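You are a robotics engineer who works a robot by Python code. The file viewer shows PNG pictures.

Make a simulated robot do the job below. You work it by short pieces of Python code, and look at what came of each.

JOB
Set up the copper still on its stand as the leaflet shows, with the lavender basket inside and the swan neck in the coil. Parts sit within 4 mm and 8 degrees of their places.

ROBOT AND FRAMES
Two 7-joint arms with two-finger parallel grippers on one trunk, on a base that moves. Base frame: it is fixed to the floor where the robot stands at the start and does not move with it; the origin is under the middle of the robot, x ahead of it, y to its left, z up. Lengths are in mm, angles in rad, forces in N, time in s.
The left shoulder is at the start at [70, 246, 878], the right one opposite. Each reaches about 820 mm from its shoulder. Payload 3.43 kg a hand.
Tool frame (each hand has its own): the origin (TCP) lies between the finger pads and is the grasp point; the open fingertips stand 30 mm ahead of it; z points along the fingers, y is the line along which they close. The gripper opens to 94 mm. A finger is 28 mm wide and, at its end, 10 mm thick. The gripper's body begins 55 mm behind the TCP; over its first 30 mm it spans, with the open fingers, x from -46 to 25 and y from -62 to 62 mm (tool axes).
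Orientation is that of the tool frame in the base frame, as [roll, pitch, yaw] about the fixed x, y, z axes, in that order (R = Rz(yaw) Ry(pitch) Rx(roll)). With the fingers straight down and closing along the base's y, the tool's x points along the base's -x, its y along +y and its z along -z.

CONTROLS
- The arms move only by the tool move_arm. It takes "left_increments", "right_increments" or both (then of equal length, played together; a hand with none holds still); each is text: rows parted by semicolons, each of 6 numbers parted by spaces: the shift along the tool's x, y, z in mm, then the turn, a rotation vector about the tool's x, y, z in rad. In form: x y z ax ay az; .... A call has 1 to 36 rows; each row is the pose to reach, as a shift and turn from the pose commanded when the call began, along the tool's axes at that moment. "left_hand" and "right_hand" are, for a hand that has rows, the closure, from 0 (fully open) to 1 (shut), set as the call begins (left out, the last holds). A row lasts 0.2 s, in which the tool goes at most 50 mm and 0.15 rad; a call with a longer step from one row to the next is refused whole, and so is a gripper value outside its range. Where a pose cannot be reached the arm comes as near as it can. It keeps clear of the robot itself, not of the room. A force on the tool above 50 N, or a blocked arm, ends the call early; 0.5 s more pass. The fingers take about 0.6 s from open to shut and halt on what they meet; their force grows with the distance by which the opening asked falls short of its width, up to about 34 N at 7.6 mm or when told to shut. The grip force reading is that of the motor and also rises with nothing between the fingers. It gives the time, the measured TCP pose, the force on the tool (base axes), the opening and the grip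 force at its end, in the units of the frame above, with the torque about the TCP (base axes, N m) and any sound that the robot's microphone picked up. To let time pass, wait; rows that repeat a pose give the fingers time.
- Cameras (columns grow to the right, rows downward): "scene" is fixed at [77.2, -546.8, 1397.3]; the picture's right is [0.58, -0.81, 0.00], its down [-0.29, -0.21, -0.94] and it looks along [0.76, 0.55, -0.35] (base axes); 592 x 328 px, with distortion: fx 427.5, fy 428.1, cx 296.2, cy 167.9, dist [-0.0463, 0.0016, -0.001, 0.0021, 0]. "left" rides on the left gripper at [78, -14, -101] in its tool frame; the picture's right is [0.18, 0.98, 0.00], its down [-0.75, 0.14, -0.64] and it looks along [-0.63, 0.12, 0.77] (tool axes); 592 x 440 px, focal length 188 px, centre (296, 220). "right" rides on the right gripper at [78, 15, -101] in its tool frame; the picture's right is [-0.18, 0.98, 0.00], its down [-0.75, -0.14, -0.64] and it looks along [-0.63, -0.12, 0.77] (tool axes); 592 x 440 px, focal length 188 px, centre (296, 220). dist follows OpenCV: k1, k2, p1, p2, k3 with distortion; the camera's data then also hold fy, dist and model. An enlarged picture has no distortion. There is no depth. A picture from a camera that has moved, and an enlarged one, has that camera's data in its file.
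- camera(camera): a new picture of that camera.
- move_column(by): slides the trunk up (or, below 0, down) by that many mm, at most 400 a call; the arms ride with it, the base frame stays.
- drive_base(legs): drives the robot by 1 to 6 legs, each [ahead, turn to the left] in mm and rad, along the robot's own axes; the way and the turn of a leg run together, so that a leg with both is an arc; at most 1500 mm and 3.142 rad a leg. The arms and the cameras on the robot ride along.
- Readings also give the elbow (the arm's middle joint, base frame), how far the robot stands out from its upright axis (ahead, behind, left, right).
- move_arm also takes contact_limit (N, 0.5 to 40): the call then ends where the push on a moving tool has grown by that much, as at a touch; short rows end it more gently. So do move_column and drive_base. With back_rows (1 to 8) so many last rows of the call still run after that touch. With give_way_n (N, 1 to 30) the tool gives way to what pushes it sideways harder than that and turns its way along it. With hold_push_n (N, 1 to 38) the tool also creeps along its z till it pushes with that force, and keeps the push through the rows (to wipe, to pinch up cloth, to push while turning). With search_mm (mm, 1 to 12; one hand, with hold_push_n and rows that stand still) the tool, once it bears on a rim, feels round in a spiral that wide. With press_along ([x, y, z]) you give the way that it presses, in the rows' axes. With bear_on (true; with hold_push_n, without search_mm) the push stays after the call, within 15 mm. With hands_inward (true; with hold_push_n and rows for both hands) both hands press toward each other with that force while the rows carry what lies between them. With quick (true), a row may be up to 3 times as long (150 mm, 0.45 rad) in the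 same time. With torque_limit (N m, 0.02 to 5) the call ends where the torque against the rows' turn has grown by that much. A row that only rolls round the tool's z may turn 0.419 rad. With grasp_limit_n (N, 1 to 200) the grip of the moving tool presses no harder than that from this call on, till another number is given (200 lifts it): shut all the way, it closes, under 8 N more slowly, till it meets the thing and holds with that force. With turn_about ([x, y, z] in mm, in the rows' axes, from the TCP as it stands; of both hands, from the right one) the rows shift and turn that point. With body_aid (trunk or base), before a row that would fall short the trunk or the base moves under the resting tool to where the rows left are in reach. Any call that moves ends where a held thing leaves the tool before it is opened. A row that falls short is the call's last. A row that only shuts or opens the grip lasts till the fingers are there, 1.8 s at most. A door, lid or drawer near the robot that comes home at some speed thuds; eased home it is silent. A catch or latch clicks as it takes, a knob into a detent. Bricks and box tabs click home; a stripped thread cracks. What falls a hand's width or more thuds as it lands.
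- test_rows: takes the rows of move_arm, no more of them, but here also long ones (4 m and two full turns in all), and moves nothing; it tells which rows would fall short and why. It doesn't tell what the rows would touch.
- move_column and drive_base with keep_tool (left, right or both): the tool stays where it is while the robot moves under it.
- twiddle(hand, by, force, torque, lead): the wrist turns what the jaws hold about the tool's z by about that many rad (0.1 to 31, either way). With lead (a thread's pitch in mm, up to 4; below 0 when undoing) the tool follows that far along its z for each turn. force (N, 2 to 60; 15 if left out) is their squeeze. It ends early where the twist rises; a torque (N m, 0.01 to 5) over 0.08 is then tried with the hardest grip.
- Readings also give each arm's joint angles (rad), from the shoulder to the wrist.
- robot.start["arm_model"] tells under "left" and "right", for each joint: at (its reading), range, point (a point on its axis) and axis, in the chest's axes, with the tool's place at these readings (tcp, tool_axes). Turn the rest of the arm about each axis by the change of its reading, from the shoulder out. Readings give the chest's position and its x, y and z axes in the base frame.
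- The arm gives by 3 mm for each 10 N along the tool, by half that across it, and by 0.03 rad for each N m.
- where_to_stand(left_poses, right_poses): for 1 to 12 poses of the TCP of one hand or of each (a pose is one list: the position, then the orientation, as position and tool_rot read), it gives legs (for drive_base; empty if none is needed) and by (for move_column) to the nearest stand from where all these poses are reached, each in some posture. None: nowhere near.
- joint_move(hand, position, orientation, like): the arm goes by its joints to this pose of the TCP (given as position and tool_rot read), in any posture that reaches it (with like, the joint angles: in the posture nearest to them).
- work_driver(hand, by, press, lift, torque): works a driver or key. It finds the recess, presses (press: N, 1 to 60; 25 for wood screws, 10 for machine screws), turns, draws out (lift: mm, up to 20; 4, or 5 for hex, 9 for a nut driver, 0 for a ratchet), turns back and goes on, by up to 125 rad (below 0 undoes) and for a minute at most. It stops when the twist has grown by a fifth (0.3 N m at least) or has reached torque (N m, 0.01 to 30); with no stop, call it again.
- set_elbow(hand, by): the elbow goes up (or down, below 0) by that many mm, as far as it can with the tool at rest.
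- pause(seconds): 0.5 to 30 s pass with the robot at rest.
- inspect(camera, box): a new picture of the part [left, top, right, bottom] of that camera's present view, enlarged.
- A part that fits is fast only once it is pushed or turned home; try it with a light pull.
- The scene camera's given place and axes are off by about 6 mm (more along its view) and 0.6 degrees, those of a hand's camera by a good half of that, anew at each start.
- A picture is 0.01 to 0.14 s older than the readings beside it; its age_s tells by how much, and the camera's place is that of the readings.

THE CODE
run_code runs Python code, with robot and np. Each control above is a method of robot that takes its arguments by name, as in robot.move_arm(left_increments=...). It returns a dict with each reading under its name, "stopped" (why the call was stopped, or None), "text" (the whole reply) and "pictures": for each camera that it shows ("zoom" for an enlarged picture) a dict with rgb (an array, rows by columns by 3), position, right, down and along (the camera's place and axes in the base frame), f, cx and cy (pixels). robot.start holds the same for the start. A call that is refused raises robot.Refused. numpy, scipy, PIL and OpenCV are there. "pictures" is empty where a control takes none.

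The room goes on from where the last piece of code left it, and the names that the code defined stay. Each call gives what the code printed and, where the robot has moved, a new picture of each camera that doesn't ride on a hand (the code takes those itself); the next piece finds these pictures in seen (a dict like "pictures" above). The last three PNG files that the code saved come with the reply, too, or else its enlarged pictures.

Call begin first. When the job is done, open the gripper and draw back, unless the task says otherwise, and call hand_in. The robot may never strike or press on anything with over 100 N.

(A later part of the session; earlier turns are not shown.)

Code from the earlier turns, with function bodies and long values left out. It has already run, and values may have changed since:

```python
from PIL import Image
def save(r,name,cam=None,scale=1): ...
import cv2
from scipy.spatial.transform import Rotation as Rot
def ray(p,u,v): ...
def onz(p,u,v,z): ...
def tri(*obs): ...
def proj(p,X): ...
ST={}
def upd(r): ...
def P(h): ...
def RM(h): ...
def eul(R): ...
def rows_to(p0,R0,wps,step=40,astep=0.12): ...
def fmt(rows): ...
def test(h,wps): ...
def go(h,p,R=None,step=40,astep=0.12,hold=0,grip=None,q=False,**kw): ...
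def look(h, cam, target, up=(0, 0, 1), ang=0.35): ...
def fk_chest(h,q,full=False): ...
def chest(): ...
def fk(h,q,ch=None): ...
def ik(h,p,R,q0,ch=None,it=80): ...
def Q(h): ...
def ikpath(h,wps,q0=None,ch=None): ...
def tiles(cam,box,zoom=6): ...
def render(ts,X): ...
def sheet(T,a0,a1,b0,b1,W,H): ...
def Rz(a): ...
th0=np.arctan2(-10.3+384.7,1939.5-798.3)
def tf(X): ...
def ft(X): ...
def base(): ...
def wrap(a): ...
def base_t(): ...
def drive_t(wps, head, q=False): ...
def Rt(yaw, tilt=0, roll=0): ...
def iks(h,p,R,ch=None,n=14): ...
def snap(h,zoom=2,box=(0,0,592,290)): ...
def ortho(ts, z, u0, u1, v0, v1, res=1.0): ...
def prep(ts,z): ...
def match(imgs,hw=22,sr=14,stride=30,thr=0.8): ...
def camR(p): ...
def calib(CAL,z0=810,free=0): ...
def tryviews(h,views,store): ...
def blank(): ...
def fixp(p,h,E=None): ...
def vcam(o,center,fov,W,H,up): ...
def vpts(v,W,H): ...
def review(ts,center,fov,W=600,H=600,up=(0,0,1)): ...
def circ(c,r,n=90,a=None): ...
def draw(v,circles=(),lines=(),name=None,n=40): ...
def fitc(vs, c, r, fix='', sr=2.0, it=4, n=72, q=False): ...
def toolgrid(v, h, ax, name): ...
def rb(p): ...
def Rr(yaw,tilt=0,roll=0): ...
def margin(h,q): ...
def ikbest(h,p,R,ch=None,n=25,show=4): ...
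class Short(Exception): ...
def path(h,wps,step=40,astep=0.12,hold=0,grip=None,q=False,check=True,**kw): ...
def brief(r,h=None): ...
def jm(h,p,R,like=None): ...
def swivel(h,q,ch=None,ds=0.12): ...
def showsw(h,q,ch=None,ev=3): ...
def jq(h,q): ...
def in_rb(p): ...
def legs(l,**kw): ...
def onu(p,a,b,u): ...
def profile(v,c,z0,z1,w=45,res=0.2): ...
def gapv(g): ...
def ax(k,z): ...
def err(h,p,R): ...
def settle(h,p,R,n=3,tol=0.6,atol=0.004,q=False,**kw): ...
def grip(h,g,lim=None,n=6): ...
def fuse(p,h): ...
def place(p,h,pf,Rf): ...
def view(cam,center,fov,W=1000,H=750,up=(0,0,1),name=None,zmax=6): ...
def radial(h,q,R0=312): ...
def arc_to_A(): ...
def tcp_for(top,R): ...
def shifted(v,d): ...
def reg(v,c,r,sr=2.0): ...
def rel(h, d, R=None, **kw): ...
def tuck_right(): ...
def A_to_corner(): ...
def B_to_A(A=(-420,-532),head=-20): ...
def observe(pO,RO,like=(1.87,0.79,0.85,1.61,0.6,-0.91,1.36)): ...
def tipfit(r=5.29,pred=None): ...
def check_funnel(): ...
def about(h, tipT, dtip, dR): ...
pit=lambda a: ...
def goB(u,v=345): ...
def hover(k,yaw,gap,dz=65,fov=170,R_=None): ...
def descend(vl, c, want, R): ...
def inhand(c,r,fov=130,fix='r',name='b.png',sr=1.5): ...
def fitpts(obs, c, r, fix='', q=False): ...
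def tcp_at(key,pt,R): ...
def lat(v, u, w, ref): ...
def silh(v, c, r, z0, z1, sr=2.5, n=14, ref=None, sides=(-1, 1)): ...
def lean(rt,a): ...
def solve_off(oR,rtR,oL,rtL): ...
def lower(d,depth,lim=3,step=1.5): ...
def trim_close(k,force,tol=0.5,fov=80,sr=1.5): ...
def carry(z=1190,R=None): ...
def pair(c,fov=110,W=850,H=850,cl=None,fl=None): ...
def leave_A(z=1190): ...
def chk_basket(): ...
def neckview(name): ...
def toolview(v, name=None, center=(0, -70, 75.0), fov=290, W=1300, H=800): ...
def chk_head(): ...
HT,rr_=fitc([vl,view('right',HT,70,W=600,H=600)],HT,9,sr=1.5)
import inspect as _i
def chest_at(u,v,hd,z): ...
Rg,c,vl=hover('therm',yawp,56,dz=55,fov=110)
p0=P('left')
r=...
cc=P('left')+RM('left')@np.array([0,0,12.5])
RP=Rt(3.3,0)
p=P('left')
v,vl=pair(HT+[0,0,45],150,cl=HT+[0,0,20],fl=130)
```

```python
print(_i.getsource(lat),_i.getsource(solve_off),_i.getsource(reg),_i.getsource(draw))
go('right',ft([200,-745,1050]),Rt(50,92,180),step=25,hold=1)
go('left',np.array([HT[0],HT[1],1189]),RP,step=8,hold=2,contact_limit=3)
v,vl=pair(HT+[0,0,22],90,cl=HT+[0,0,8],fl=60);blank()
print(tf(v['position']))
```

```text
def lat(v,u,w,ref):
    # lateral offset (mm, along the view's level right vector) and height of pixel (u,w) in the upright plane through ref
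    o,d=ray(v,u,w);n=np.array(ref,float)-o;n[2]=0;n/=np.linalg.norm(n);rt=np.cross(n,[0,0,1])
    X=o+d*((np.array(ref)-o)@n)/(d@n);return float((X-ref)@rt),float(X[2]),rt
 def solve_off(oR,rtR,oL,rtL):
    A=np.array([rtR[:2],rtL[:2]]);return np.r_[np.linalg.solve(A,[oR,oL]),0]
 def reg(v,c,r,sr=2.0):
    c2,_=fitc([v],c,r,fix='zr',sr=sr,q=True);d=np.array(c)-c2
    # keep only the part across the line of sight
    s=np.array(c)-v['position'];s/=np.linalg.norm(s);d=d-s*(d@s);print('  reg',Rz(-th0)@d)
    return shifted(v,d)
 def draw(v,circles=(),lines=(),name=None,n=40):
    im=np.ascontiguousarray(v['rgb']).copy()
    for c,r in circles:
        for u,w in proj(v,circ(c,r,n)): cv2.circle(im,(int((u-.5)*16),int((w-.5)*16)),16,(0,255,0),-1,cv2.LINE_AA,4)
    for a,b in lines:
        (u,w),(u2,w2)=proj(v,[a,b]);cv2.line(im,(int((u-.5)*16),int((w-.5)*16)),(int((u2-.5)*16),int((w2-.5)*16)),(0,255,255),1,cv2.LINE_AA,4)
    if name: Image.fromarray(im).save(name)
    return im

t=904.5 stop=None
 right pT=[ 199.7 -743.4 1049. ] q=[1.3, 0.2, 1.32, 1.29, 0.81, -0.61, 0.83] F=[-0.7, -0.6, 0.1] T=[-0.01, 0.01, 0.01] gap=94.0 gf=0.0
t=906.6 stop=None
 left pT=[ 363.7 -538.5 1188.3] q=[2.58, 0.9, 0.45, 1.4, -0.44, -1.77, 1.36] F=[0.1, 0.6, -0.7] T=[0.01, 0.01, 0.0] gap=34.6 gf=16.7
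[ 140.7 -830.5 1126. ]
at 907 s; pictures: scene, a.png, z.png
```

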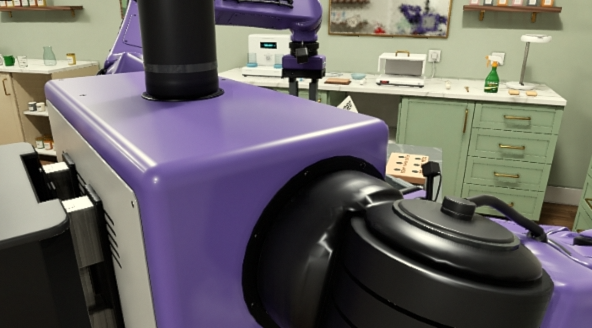

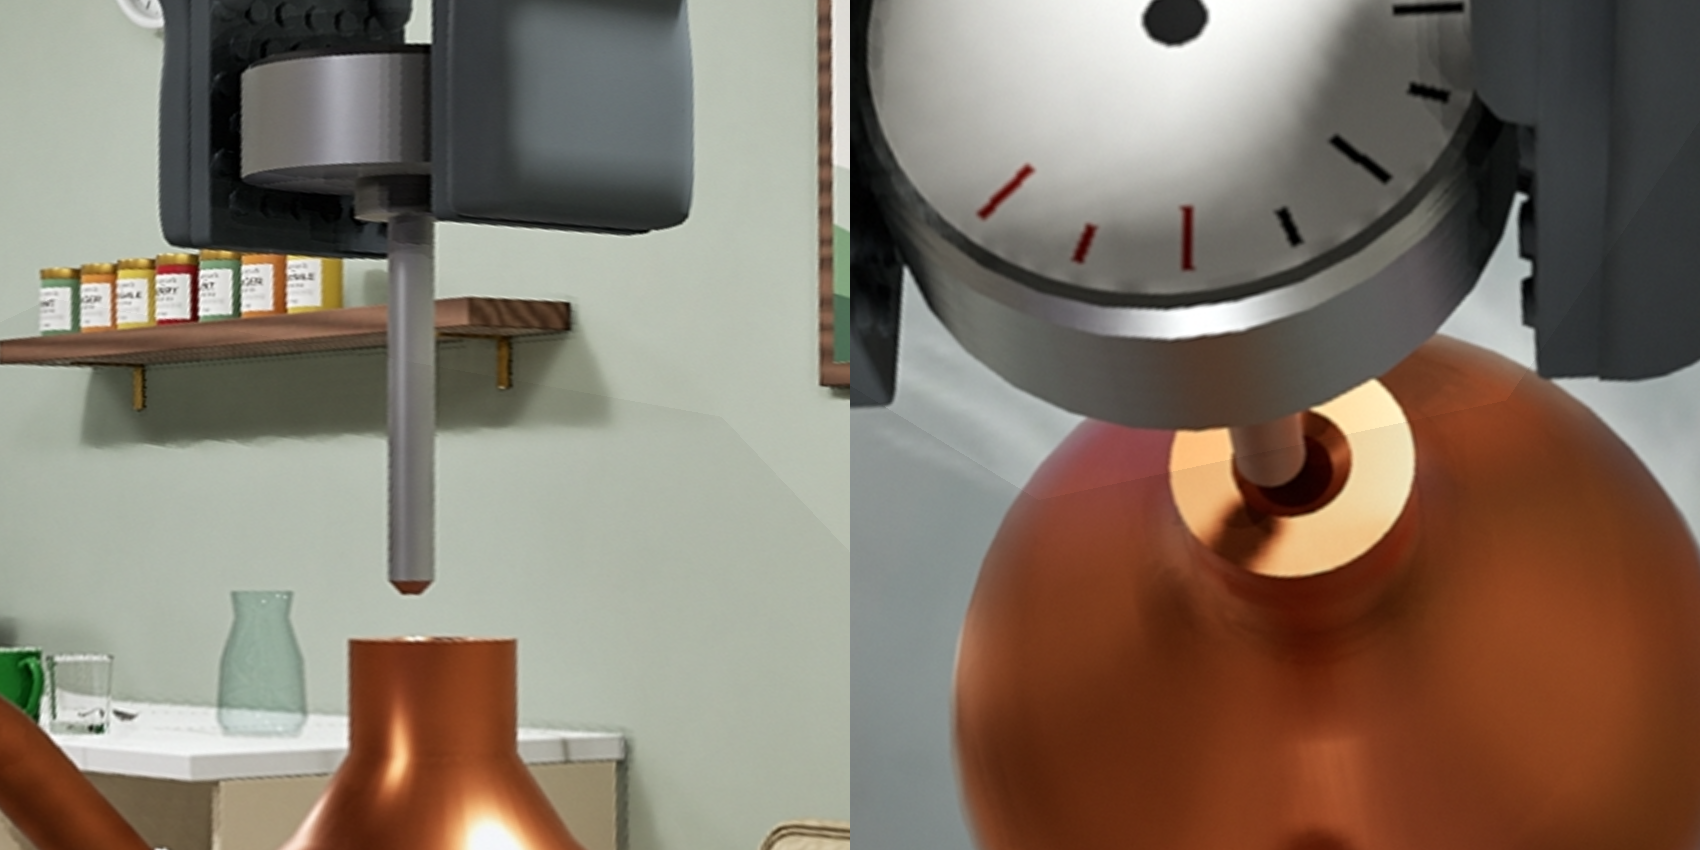

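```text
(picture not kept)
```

```python
oS,zS,rtR=lat(v,433.5,640,HT);oT,zT,_=lat(v,411.5,580,HT);oT2,zT2,_=lat(v,411,220,HT)
print('right: stub',oS,zS,'tip',oT,zT,'top',oT2,zT2, 'tipend',lat(v,411,595,HT)[1])
cS,rS=fitc([vl],HT,9,fix='zr',sr=3)
cS,rS=fitc([vl],cS,9,fix='z',sr=0.8)
# stem end centre in left view at the height known from the right view
o,d=ray(vl,418.5,453);zz=cS[2]+(zT-zS);X=o+d*(zz-o[2])/d[2]
print('tip from left',tf(X),'offset',Rz(-th0)@(X-cS), 'along rtR',(X-cS)@rtR,'vs',oT-oS)
print('tip in tool',vl['tR'].T@(X-vl['tp']))
s_=cS-vl['position'];s_[2]=0;s_/=np.linalg.norm(s_);rtL=np.cross(s_,[0,0,1])
off=solve_off(oT-oS,rtR,(X-cS)@rtL,rtL);print('both',Rz(-th0)@off)
draw(vl,[(cS,rS),(X,2.5)],name='b.png')
print(np.degrees(Rot.from_matrix(RM('left')@RP.T).as_rotvec()))
```

```text
right: stub 0.8980710493007241 1116.0242268593688 tip -1.427201781116451 1122.3575554556294 top -1.4853950012822235 1160.517296899736 tipend 1120.773512715785
fit [364.83, -539.42, 1116.75] r 9.0 n 50 med 0.02
fit [364.85, -539.41, 1116.75] r 9.02 n 49 med 0.02
tip from left [ 362.7 -538.4 1123.1] offset [-2.1  1.   6.3] along rtR -2.31348878062544 vs -2.325272830417175
tip in tool [ 0.9  0.2 65.1]
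both [-2.2  1.   0. ]
[ 0.1 -0.1  0.1]
at 907 s; pictures: b.png
```

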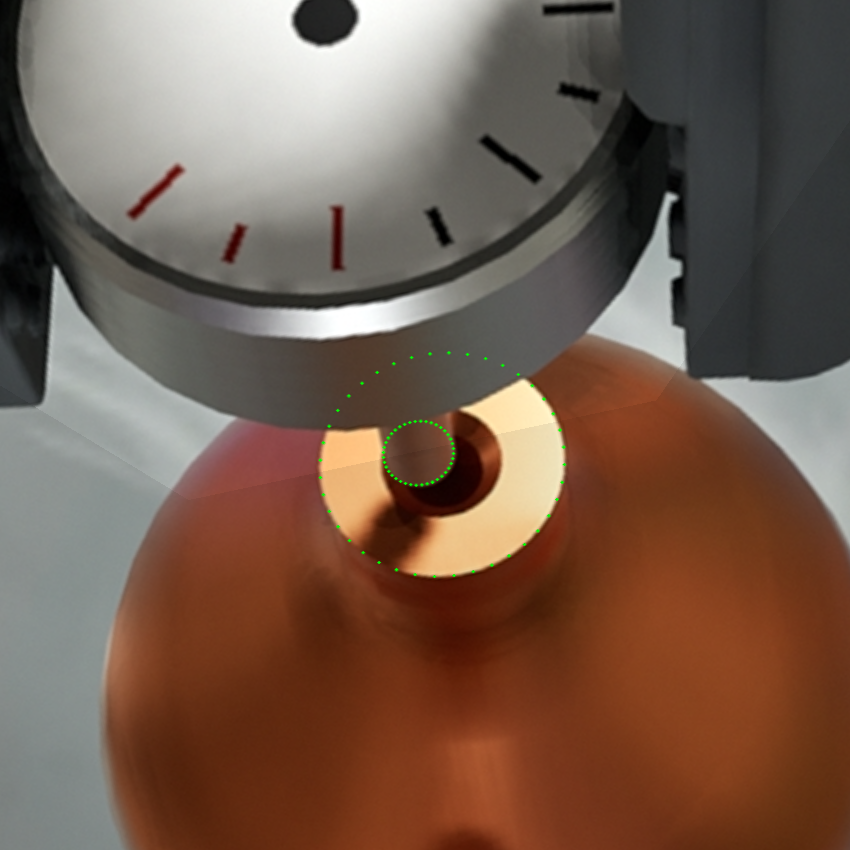

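```python
def nudge(d,n=2,hold=2,**kw):
    t=RP.T@np.array(d,float)
    rows=[np.r_[t*(i+1)/n,0,0,0] for i in range(n)]+[np.r_[t,0,0,0]]*hold
    r=upd(robot.move_arm(left_increments='; '.join(' '.join('%.3f'%x for x in w) for w in rows),**kw));brief(r,'left');return r
nudge(-off+[0,0,-3],n=3,contact_limit=3)
v,vl=pair(HT+[0,0,14],60,cl=HT+[0,0,4],fl=40);blank()
```

```text
t=907.9 stop=None
 left pT=[ 367.6 -540.  1185.2] q=[2.56, 0.9, 0.46, 1.38, -0.44, -1.76, 1.35] F=[-0.9, -0.1, 0.3] T=[0.01, -0.01, 0.02] gap=34.6 gf=16.3
at 908 s; pictures: scene, a.png, z.png
```

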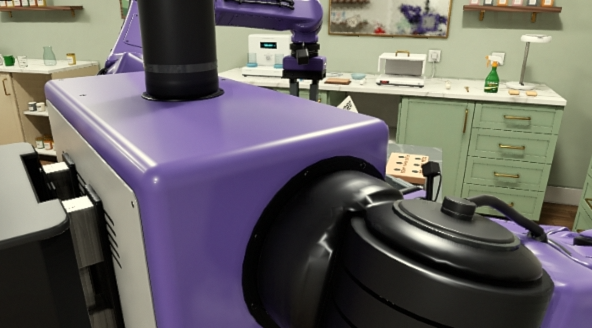

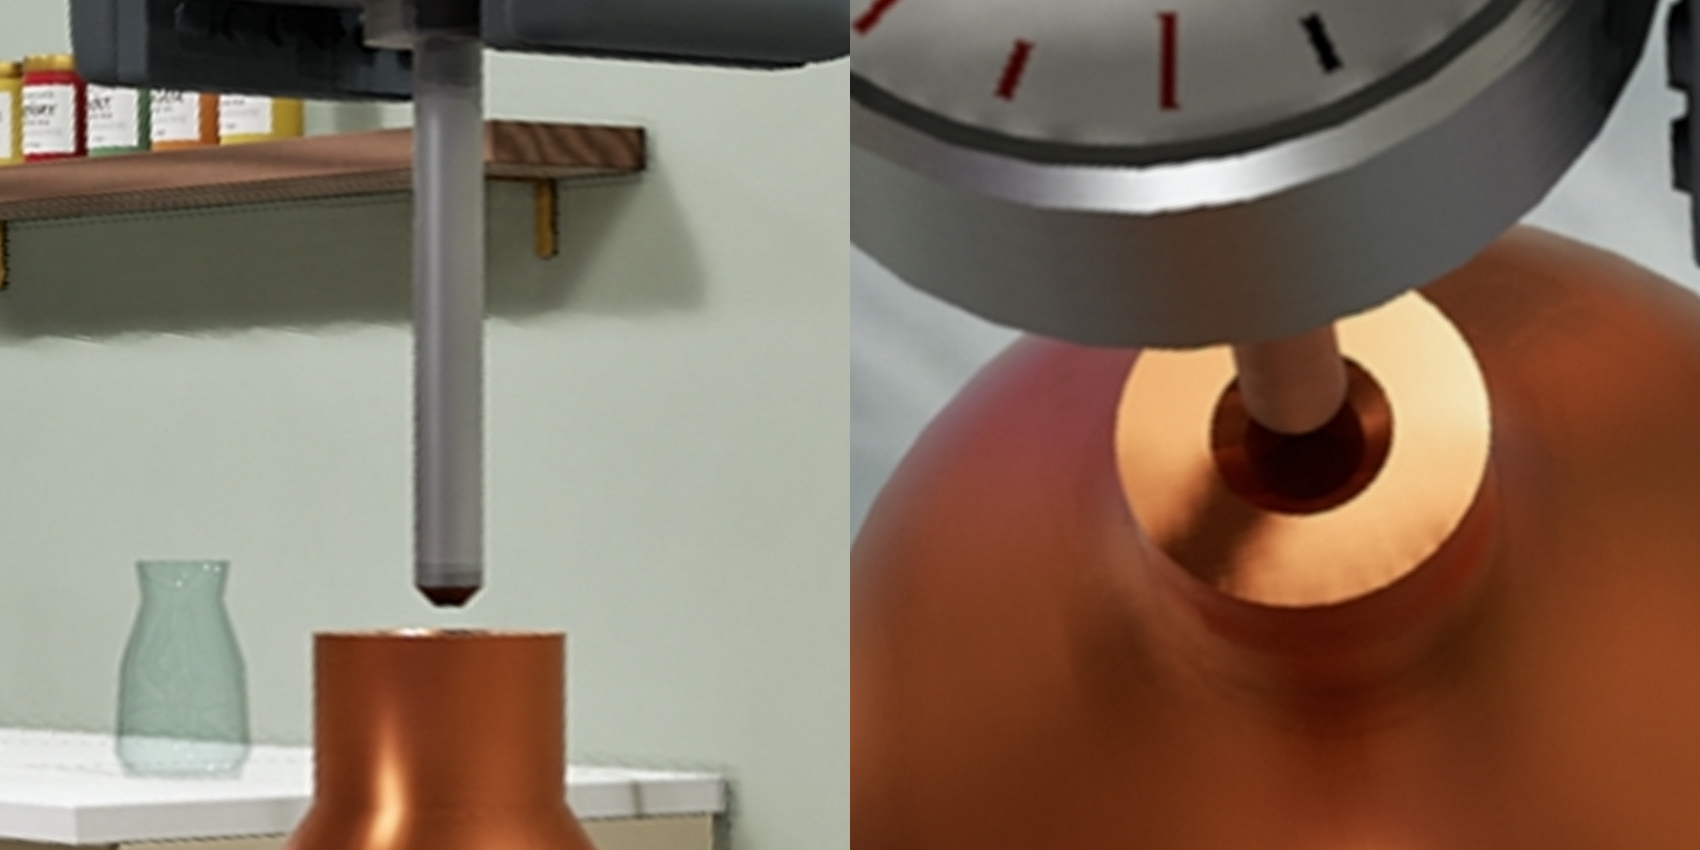

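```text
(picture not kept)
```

```python
oS,zS,rtR=lat(v,440,634,HT);oT,zT,_=lat(v,449,586,HT)
cS,rS=fitc([vl],cS,9,fix='zr',sr=2)
o,d=ray(vl,444,387);zz=cS[2]+(zT-zS);X=o+d*(zz-o[2])/d[2]
print('offset',Rz(-th0)@(X-cS),(X-cS)@rtR,'vs',oT-oS)
off=solve_off(oT-oS,rtR,(X-cS)@rtL,rtL);print('both',Rz(-th0)@off)
nudge(-off*0.8+[0,0,-1],n=1,hold=1)
r=nudge([0,0,-13],n=13,contact_limit=2)
v,vl=pair(HT+[0,0,10],70,cl=HT+[0,0,4],fl=70);blank()
```

```text
fit [365.57, -539.79, 1116.75] r 9.0 n 54 med 0.04
offset [0.8 0.1 3.4] 0.5595460724831787 vs 0.6351664873645586
both [0.9 0.2 0. ]
t=908.5 stop=None
 left pT=[ 365.6 -539.1 1183.5] q=[2.56, 0.9, 0.45, 1.39, -0.44, -1.76, 1.35] F=[0.8, -0.3, -0.2] T=[0.01, 0.0, 0.02] gap=34.6 gf=16.4
t=911.6 stop=None
 left pT=[ 366.  -540.6 1171. ] q=[2.55, 0.91, 0.44, 1.41, -0.47, -1.72, 1.34] F=[1.0, 0.3, 0.4] T=[-0.02, 0.02, -0.02] gap=34.6 gf=16.2
at 912 s; pictures: scene, a.png, z.png
```

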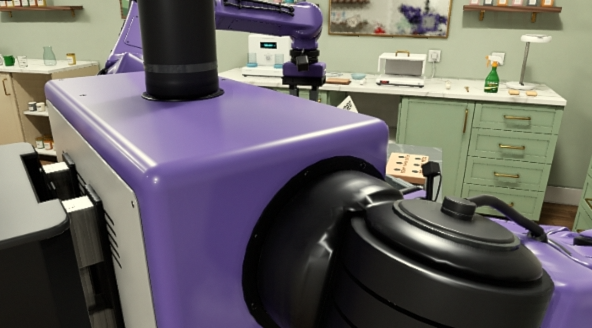

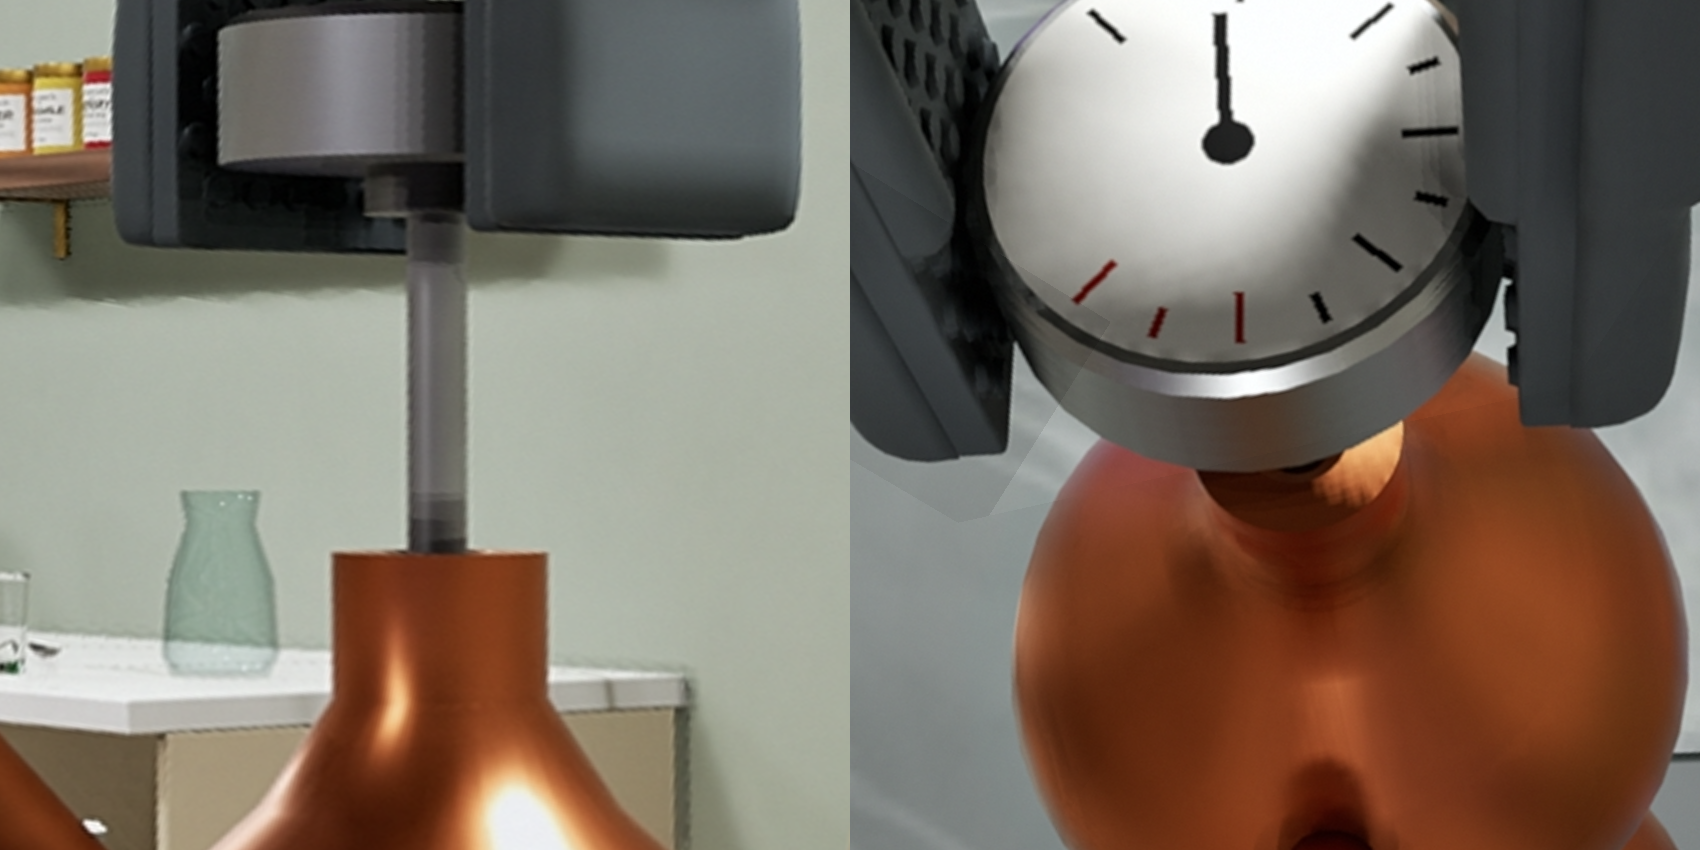

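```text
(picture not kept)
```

```python
r=nudge([0,0,-24],n=16,contact_limit=2.5)
if not r['stopped']:
    r=nudge([0,0,-6],n=12,contact_limit=2)
r=upd(robot.pause(seconds=0.8));brief(r,'left')
v,vl=pair(HT+[0,0,0],70,cl=HT+[0,0,4],fl=90);blank()
```

```text
t=913.2 stop=stopped in row 6 (left hand): the force on the tool changed by as much as was asked; the commanded pose now lies on the row's line, as far along as the tool got
 left pT=[ 367.  -539.9 1167. ] q=[2.54, 0.91, 0.44, 1.41, -0.48, -1.71, 1.33] F=[-0.3, 0.3, -2.5] T=[-0.02, 0.02, -0.03] gap=34.6 gf=16.7
  # stopped in row 6 (left hand): the force on the tool changed by as much as was asked; the commanded pose now lies on the row's line, as far along as the tool got
t=914.0 stop=None
 left pT=[ 366.  -539.6 1166.8] q=[2.55, 0.92, 0.44, 1.42, -0.48, -1.71, 1.33] F=[-0.2, 0.7, -1.2] T=[-0.01, -0.02, 0.0] gap=34.6 gf=16.8
at 914 s; pictures: scene, a.png, z.png
```

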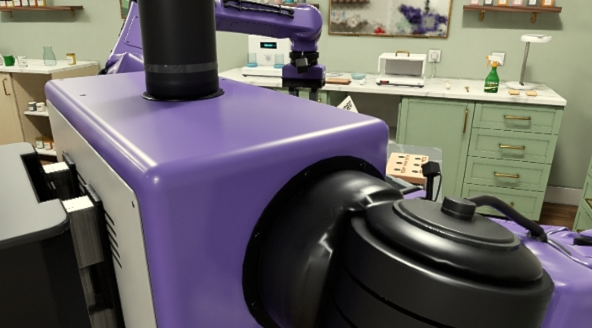

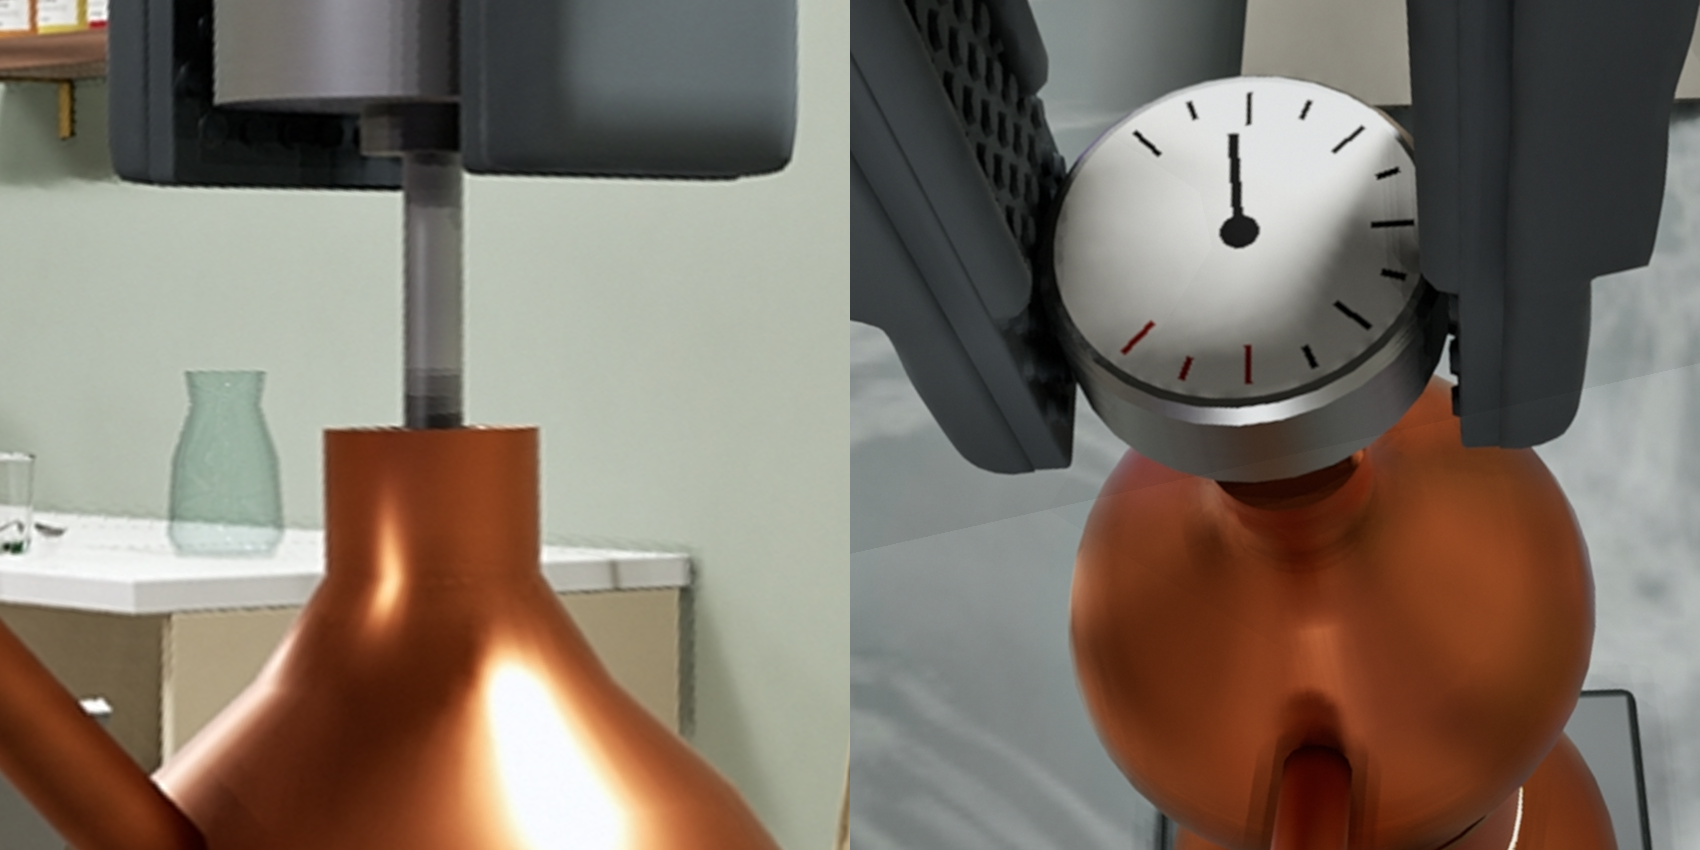

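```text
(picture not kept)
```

```python
print({k:ST[k] for k in ST if 'force' in k or 'torque' in k})
v,vl=pair(HT+[0,0,10],100,cl=HT+[0,0,15],fl=100)
mS,rtR=silh(v,HT,9,1106,1114,sr=2.5,ref=HT)
mT,_=silh(v,HT,2.5,1118,1135,sr=2,ref=HT)
print('dial z',[lat(v,u_,w_,HT)[:2] for u_,w_ in [(278,177),(278,278)]])
for zt in (1154,1155,1156):
    cD,rD=fitc([vl],np.array([HT[0],HT[1],zt]),16.6,fix='z',sr=2);print('   in tool',vl['tR'].T@(cD-vl['tp']))
print(tf(vl['tp']),np.degrees(Rot.from_matrix(vl['tR']@RP.T).as_rotvec()))
draw(vl,[(cD,rD),(cS,9)],name='b.png');blank()
```

```text
{'left_ft_force': [-0.2, 0.7, -1.2], 'left_wrist_torque': [-0.01, -0.02, 0.0], 'left_grasp_force': 16.8, 'right_ft_force': [-0.1, 0.8, 0.1], 'right_wrist_torque': [0.01, 0.0, -0.01], 'right_grasp_force': 0.1, 'left_mean force': [-0.02, -0.39, -2.05], 'right_mean force': [-0.15, 0.22, 0.12]}
  silh: offset at z0 0.60, at z1 0.55, r 8.83 rt [0.79, -0.61, 0.0]
  silh: offset at z0 0.64, at z1 0.64, r 2.42 rt [0.79, -0.61, 0.0]
dial z [(-17.296886170454368, 1155.9349965802458), (-17.29575855999417, 1144.04958971527)]
fit [366.27, -539.94, 1154.0] r 17.08 n 61 med 0.16
   in tool [-0.9 -0.2 13.2]
fit [365.88, -539.69, 1155.0] r 16.68 n 63 med 0.09
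   in tool [-0.5  0.1 12.2]
fit [365.18, -539.89, 1156.0] r 16.53 n 62 med 0.08
   in tool [ 0.2 -0.1 11.2]
[ 365.4 -539.8 1167.2] [-0.  -0.1  0. ]
at 914 s; pictures: a.png, b.png, z.png
```

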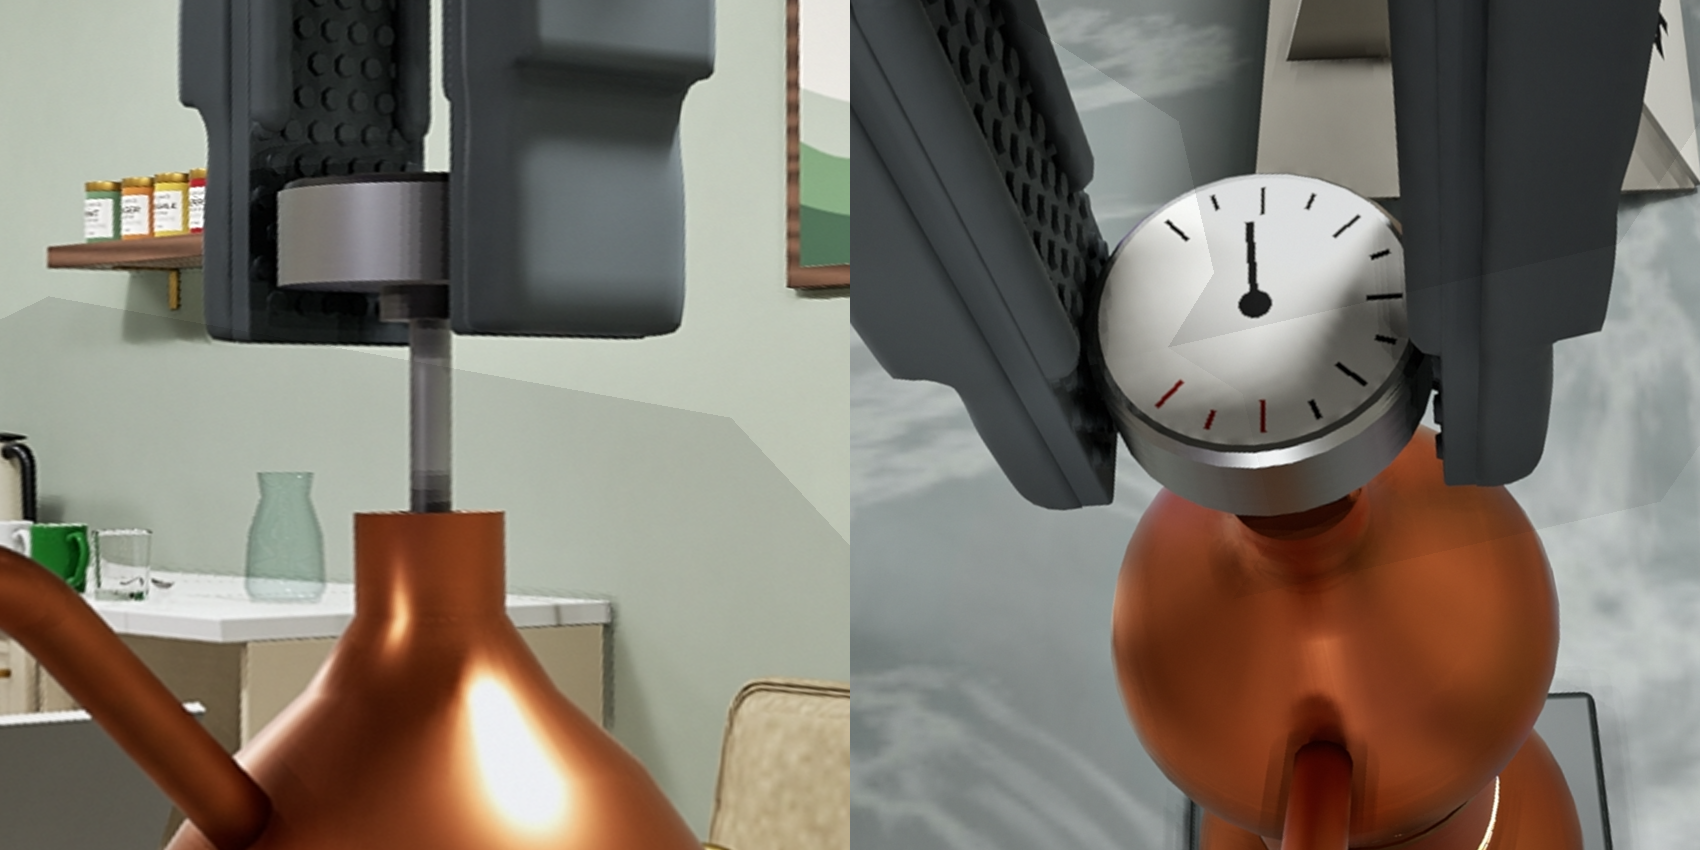

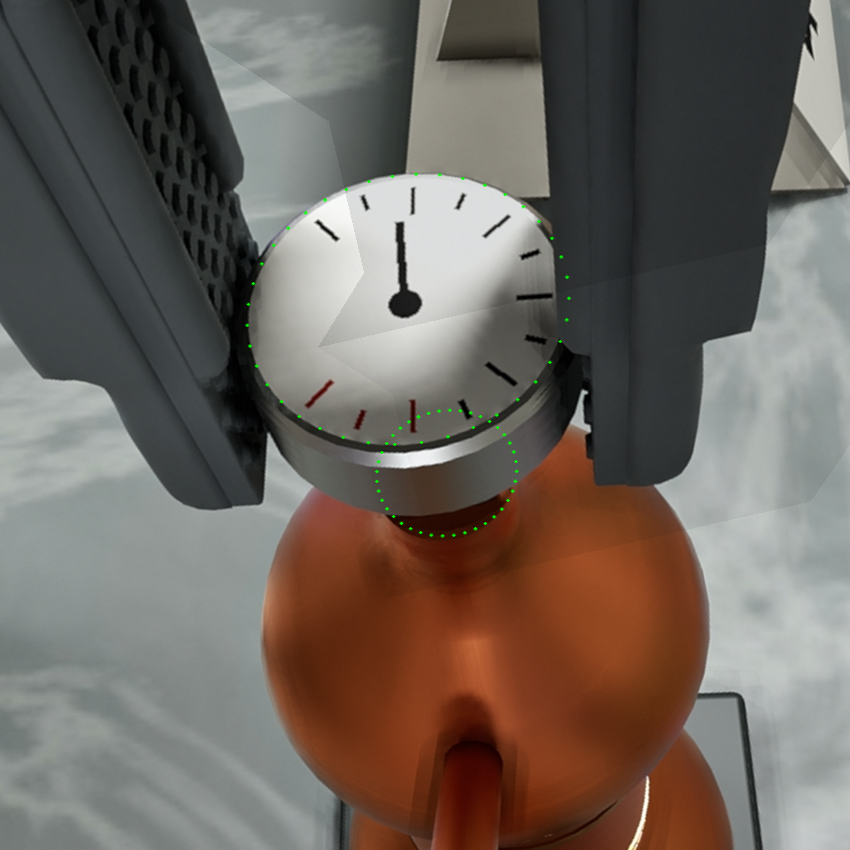

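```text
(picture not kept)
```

```python
for i in range(5):
    r=nudge([0,0,-2],n=2,hold=4,contact_limit=7)
    print('    mean',ST['left_mean force'])
    if r['stopped']: break
v,vl=pair(HT+[0,0,0],100,cl=HT+[0,0,15],fl=100);blank()
```

```text
t=915.4 stop=None
 left pT=[ 365.7 -539.3 1165.7] q=[2.55, 0.92, 0.44, 1.41, -0.48, -1.7, 1.33] F=[2.2, 0.6, 1.3] T=[0.0, -0.04, -0.01] gap=34.6 gf=16.3
    mean [0.38, -0.6, 1.63]
t=916.8 stop=None
 left pT=[ 364.3 -539.5 1163.3] q=[2.55, 0.92, 0.44, 1.42, -0.48, -1.7, 1.33] F=[0.5, -0.6, 1.4] T=[0.04, -0.02, -0.02] gap=34.6 gf=16.3
    mean [1.06, 0.23, 1.58]
t=918.2 stop=None
 left pT=[ 365.2 -540.  1160.9] q=[2.54, 0.92, 0.44, 1.42, -0.49, -1.7, 1.33] F=[1.3, -0.1, 2.3] T=[-0.01, -0.05, -0.02] gap=34.6 gf=16.0
    mean [0.48, 0.09, 1.52]
t=919.6 stop=None
 left pT=[ 366.  -540.  1161.8] q=[2.54, 0.92, 0.44, 1.42, -0.49, -1.69, 1.32] F=[0.1, -1.1, 3.7] T=[-0.01, -0.05, -0.04] gap=34.6 gf=16.3
    mean [0.44, -0.35, 3.26]
t=921.0 stop=None
 left pT=[ 365.5 -539.5 1159.7] q=[2.54, 0.92, 0.44, 1.42, -0.49, -1.68, 1.32] F=[0.6, 0.7, 7.0] T=[0.02, -0.07, 0.0] gap=34.6 gf=16.1
    mean [0.48, 0.26, 5.53]
at 921 s; pictures: scene, a.png, z.png
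```

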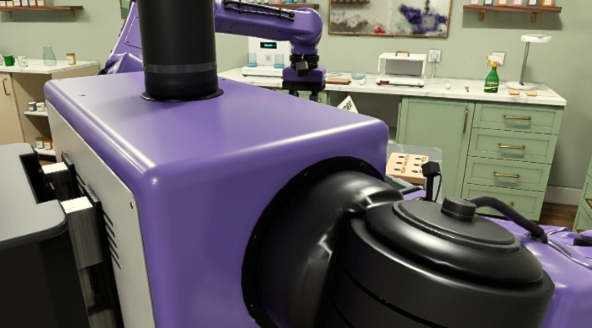

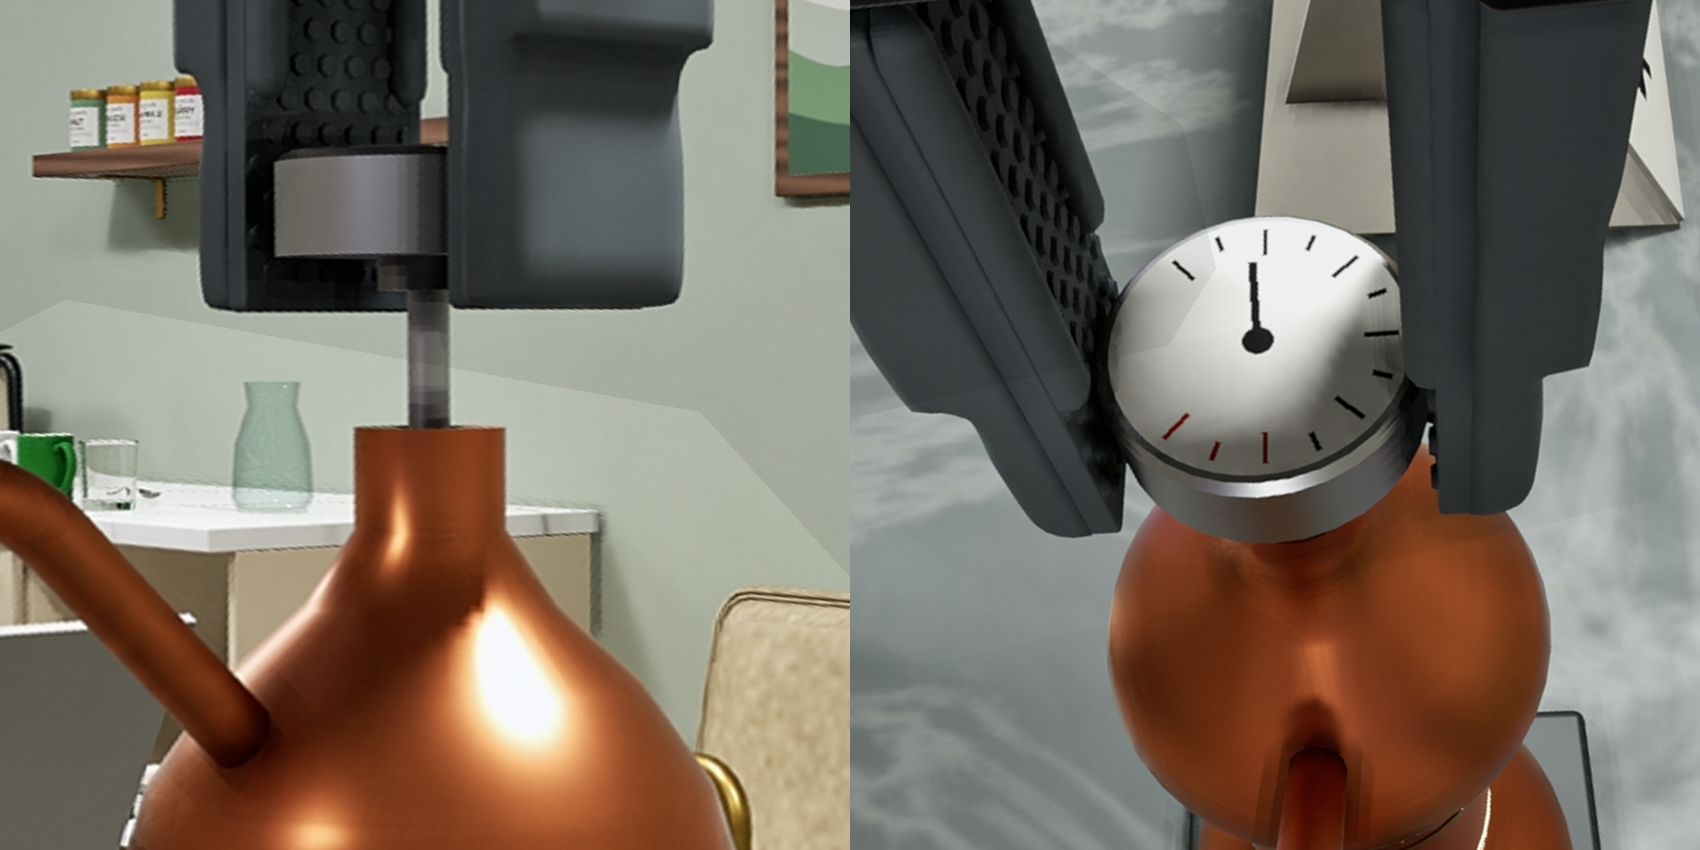

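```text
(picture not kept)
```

```python
def meanFT(n=5):
    F=[];T=[]
    for i in range(n):
        r=upd(robot.pause(seconds=0.5));F.append(r['left_mean force']);T.append(r['left_wrist_torque'])
    F=RM('left').T@np.mean(F,0);T=RM('left').T@np.mean(T,0)
    print('   tool F',F.round(2).tolist(),'T',T.round(3).tolist());return F,T
meanFT()
nudge([0,0,1.2],n=1,hold=2)
meanFT()
r=upd(robot.move_arm(left_increments='0 0 0 0 -0.008 0; 0 0 0 0 -0.016 0; 0 0 0 0 -0.016 0; 0 0 0 0 -0.016 0',turn_about=[0,0,52],contact_limit=5));brief(r,'left')
meanFT()
v,vl=pair(HT+[0,0,0],100,cl=HT+[0,0,15],fl=100);blank()
```

```text
tool F [-0.55, 0.29, -5.75] T [-0.014, -0.018, 0.008]
t=924.2 stop=None
 left pT=[ 365.6 -539.6 1159.7] q=[2.54, 0.92, 0.44, 1.42, -0.49, -1.69, 1.32] F=[0.7, 0.1, 2.5] T=[-0.01, -0.01, -0.01] gap=34.6 gf=16.6
   tool F [-0.36, -0.02, -2.81] T [0.007, -0.006, 0.002]
t=927.7 stop=None
 left pT=[ 364.8 -539.4 1159.9] q=[2.55, 0.92, 0.43, 1.43, -0.5, -1.68, 1.33] F=[0.6, -0.6, 2.8] T=[-0.09, -0.03, -0.03] gap=34.6 gf=16.4
   tool F [-0.34, -0.27, -2.94] T [0.031, -0.012, 0.012]
at 930 s; pictures: scene, a.png, z.png
```

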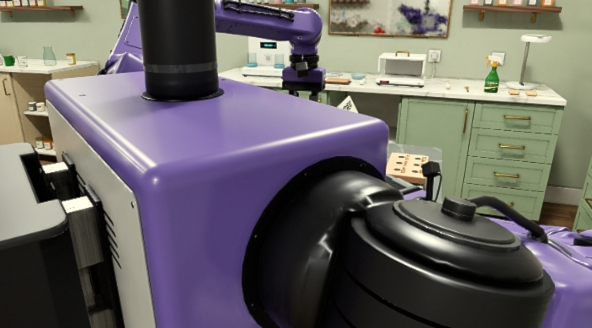

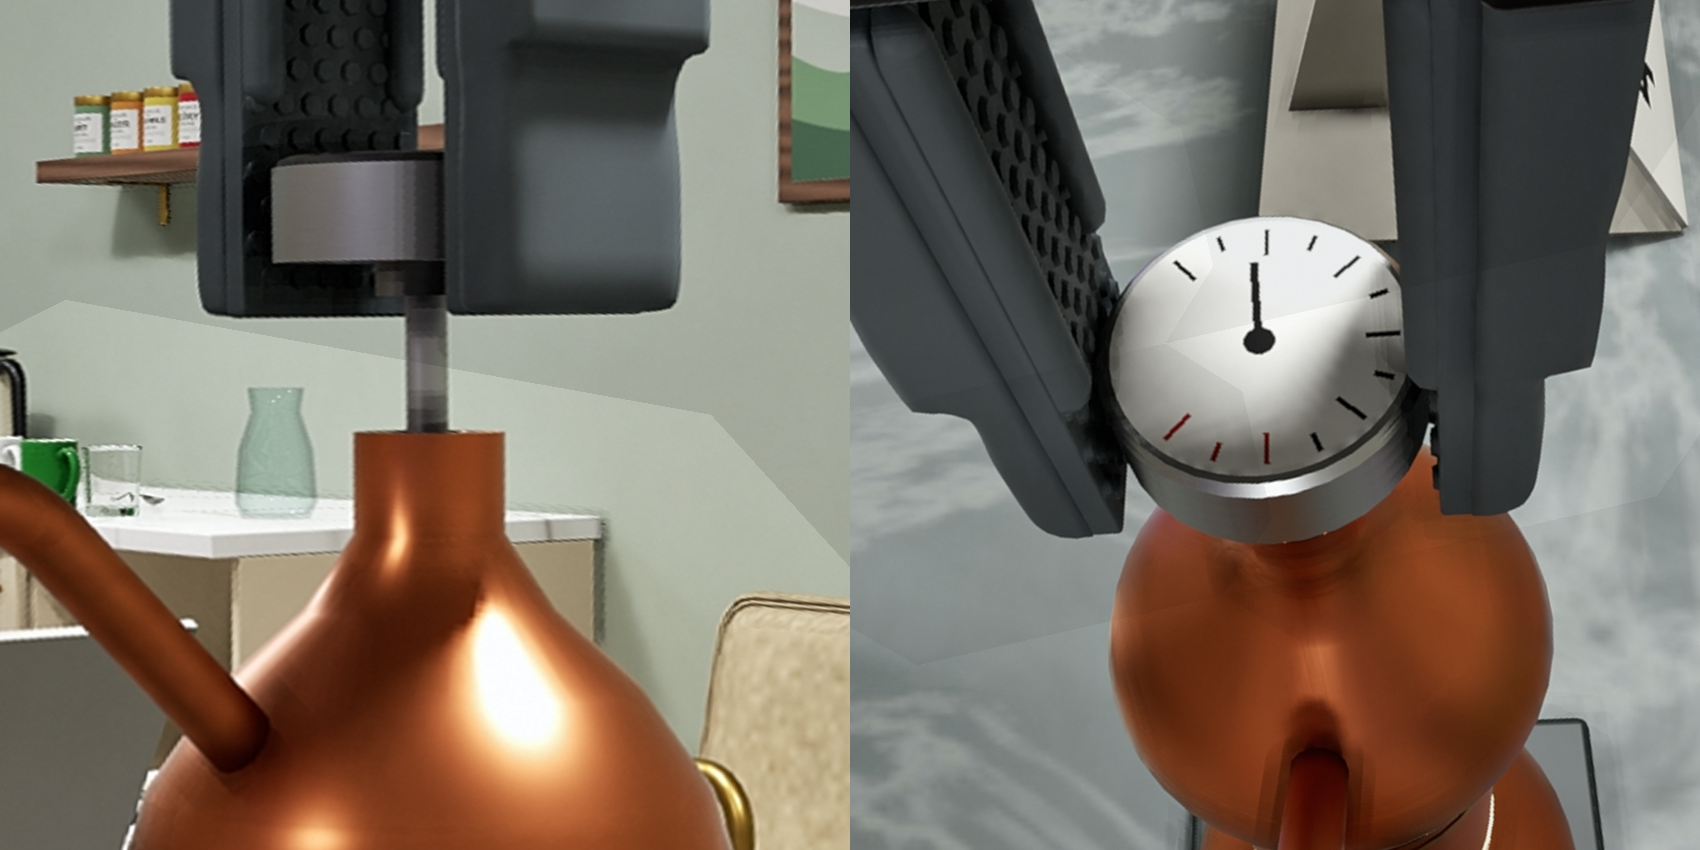

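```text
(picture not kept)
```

```python
def gapz():
    v=view('right',HT+[0,0,8],60,W=850,H=850)
    g=v['rgb'].astype(float)
    # column just left of the stem, within the collar
    x0=int(proj(v,[HT+rtR*(0.6-4.3)+[0,0,8]])[0][0]);col=g[:,x0-3:x0+4].mean(1)
    x1=int(proj(v,[HT+rtR*(0.6-13)+[0,0,8]])[0][0]);col1=g[:,x1-3:x1+4].mean(1)
    red=(col[:,0]-col[:,1]>25);ys=np.argmax(red)
    gr=np.abs(np.diff(cv2.GaussianBlur(col1,(0,0),1.5).sum(1)))
    bg=(col1[:,1]>150)&(col1[:,1]-col1[:,2]>8);yf=[y for y in range(ys-3,0,-1) if not bg[y]][0]
    return v,ys,yf
ims=[]
for i in range(6):
    r=nudge([0,0,-1.5],n=2,hold=4,contact_limit=8)
    v=view('right',HT+[0,0,12],60,W=400,H=850,zmax=6) if False else view('right',HT+[0,0,12],30,W=280,H=600)
    ims.append(v['rgb']);print('    mean',ST['left_mean force'])
    if r['stopped'] or ST['left_mean force'][2]>11: break
Image.fromarray(np.hstack(ims)).save('a.png');blank()
```

```text
t=931.6 stop=None
 left pT=[ 364.7 -539.7 1159.9] q=[2.55, 0.92, 0.43, 1.43, -0.51, -1.68, 1.33] F=[1.3, -0.5, 5.3] T=[-0.01, -0.04, 0.01] gap=34.6 gf=16.2
    mean [1.11, 0.19, 4.85]
t=933.0 stop=None
 left pT=[ 364.6 -539.8 1159.7] q=[2.55, 0.92, 0.43, 1.43, -0.51, -1.67, 1.33] F=[0.8, 0.7, 5.6] T=[0.0, -0.02, 0.02] gap=34.6 gf=16.3
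    mean [0.51, 0.55, 6.62]
t=934.4 stop=None
 left pT=[ 363.4 -539.5 1157. ] q=[2.54, 0.92, 0.43, 1.44, -0.51, -1.67, 1.33] F=[1.0, 0.9, 5.6] T=[0.01, -0.07, -0.01] gap=34.6 gf=16.3
    mean [1.25, 0.38, 7.24]
t=935.8 stop=None
 left pT=[ 364.5 -540.5 1155.3] q=[2.54, 0.92, 0.43, 1.44, -0.52, -1.66, 1.33] F=[0.7, 1.3, 4.9] T=[0.02, -0.07, -0.01] gap=34.6 gf=16.8
    mean [1.46, 0.79, 6.02]
t=937.2 stop=None
 left pT=[ 362.7 -539.1 1153.6] q=[2.54, 0.92, 0.43, 1.44, -0.52, -1.66, 1.32] F=[1.6, 0.4, 5.8] T=[0.01, -0.05, -0.02] gap=34.6 gf=16.7
    mean [1.19, 0.87, 6.11]
t=938.6 stop=None
 left pT=[ 363.8 -540.  1152.5] q=[2.54, 0.92, 0.43, 1.44, -0.52, -1.66, 1.32] F=[0.5, 0.3, 6.5] T=[0.01, -0.06, 0.03] gap=34.6 gf=16.7
    mean [0.95, 1.09, 5.54]
at 939 s; pictures: scene, a.png, z.png
```

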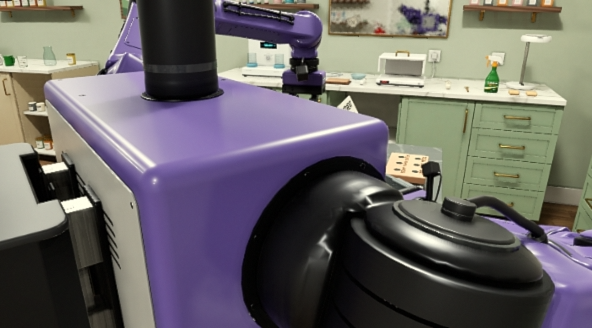

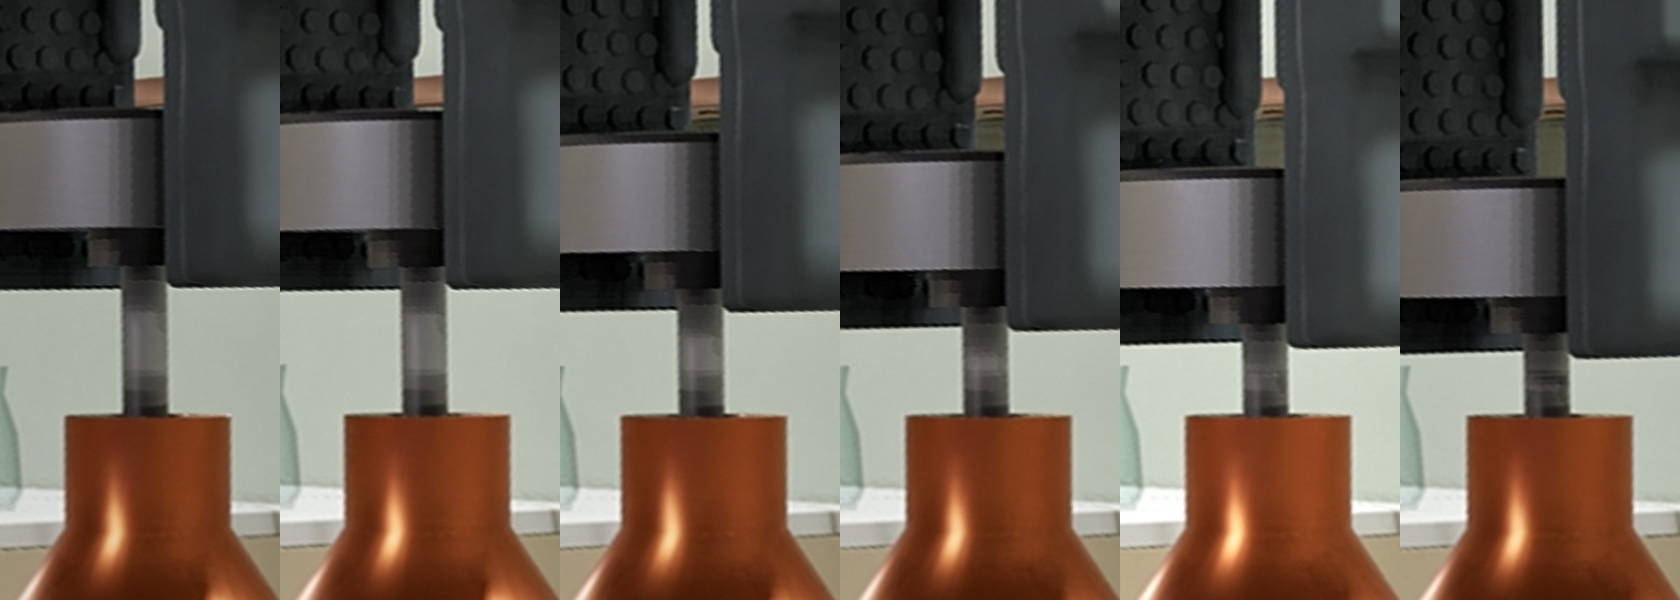

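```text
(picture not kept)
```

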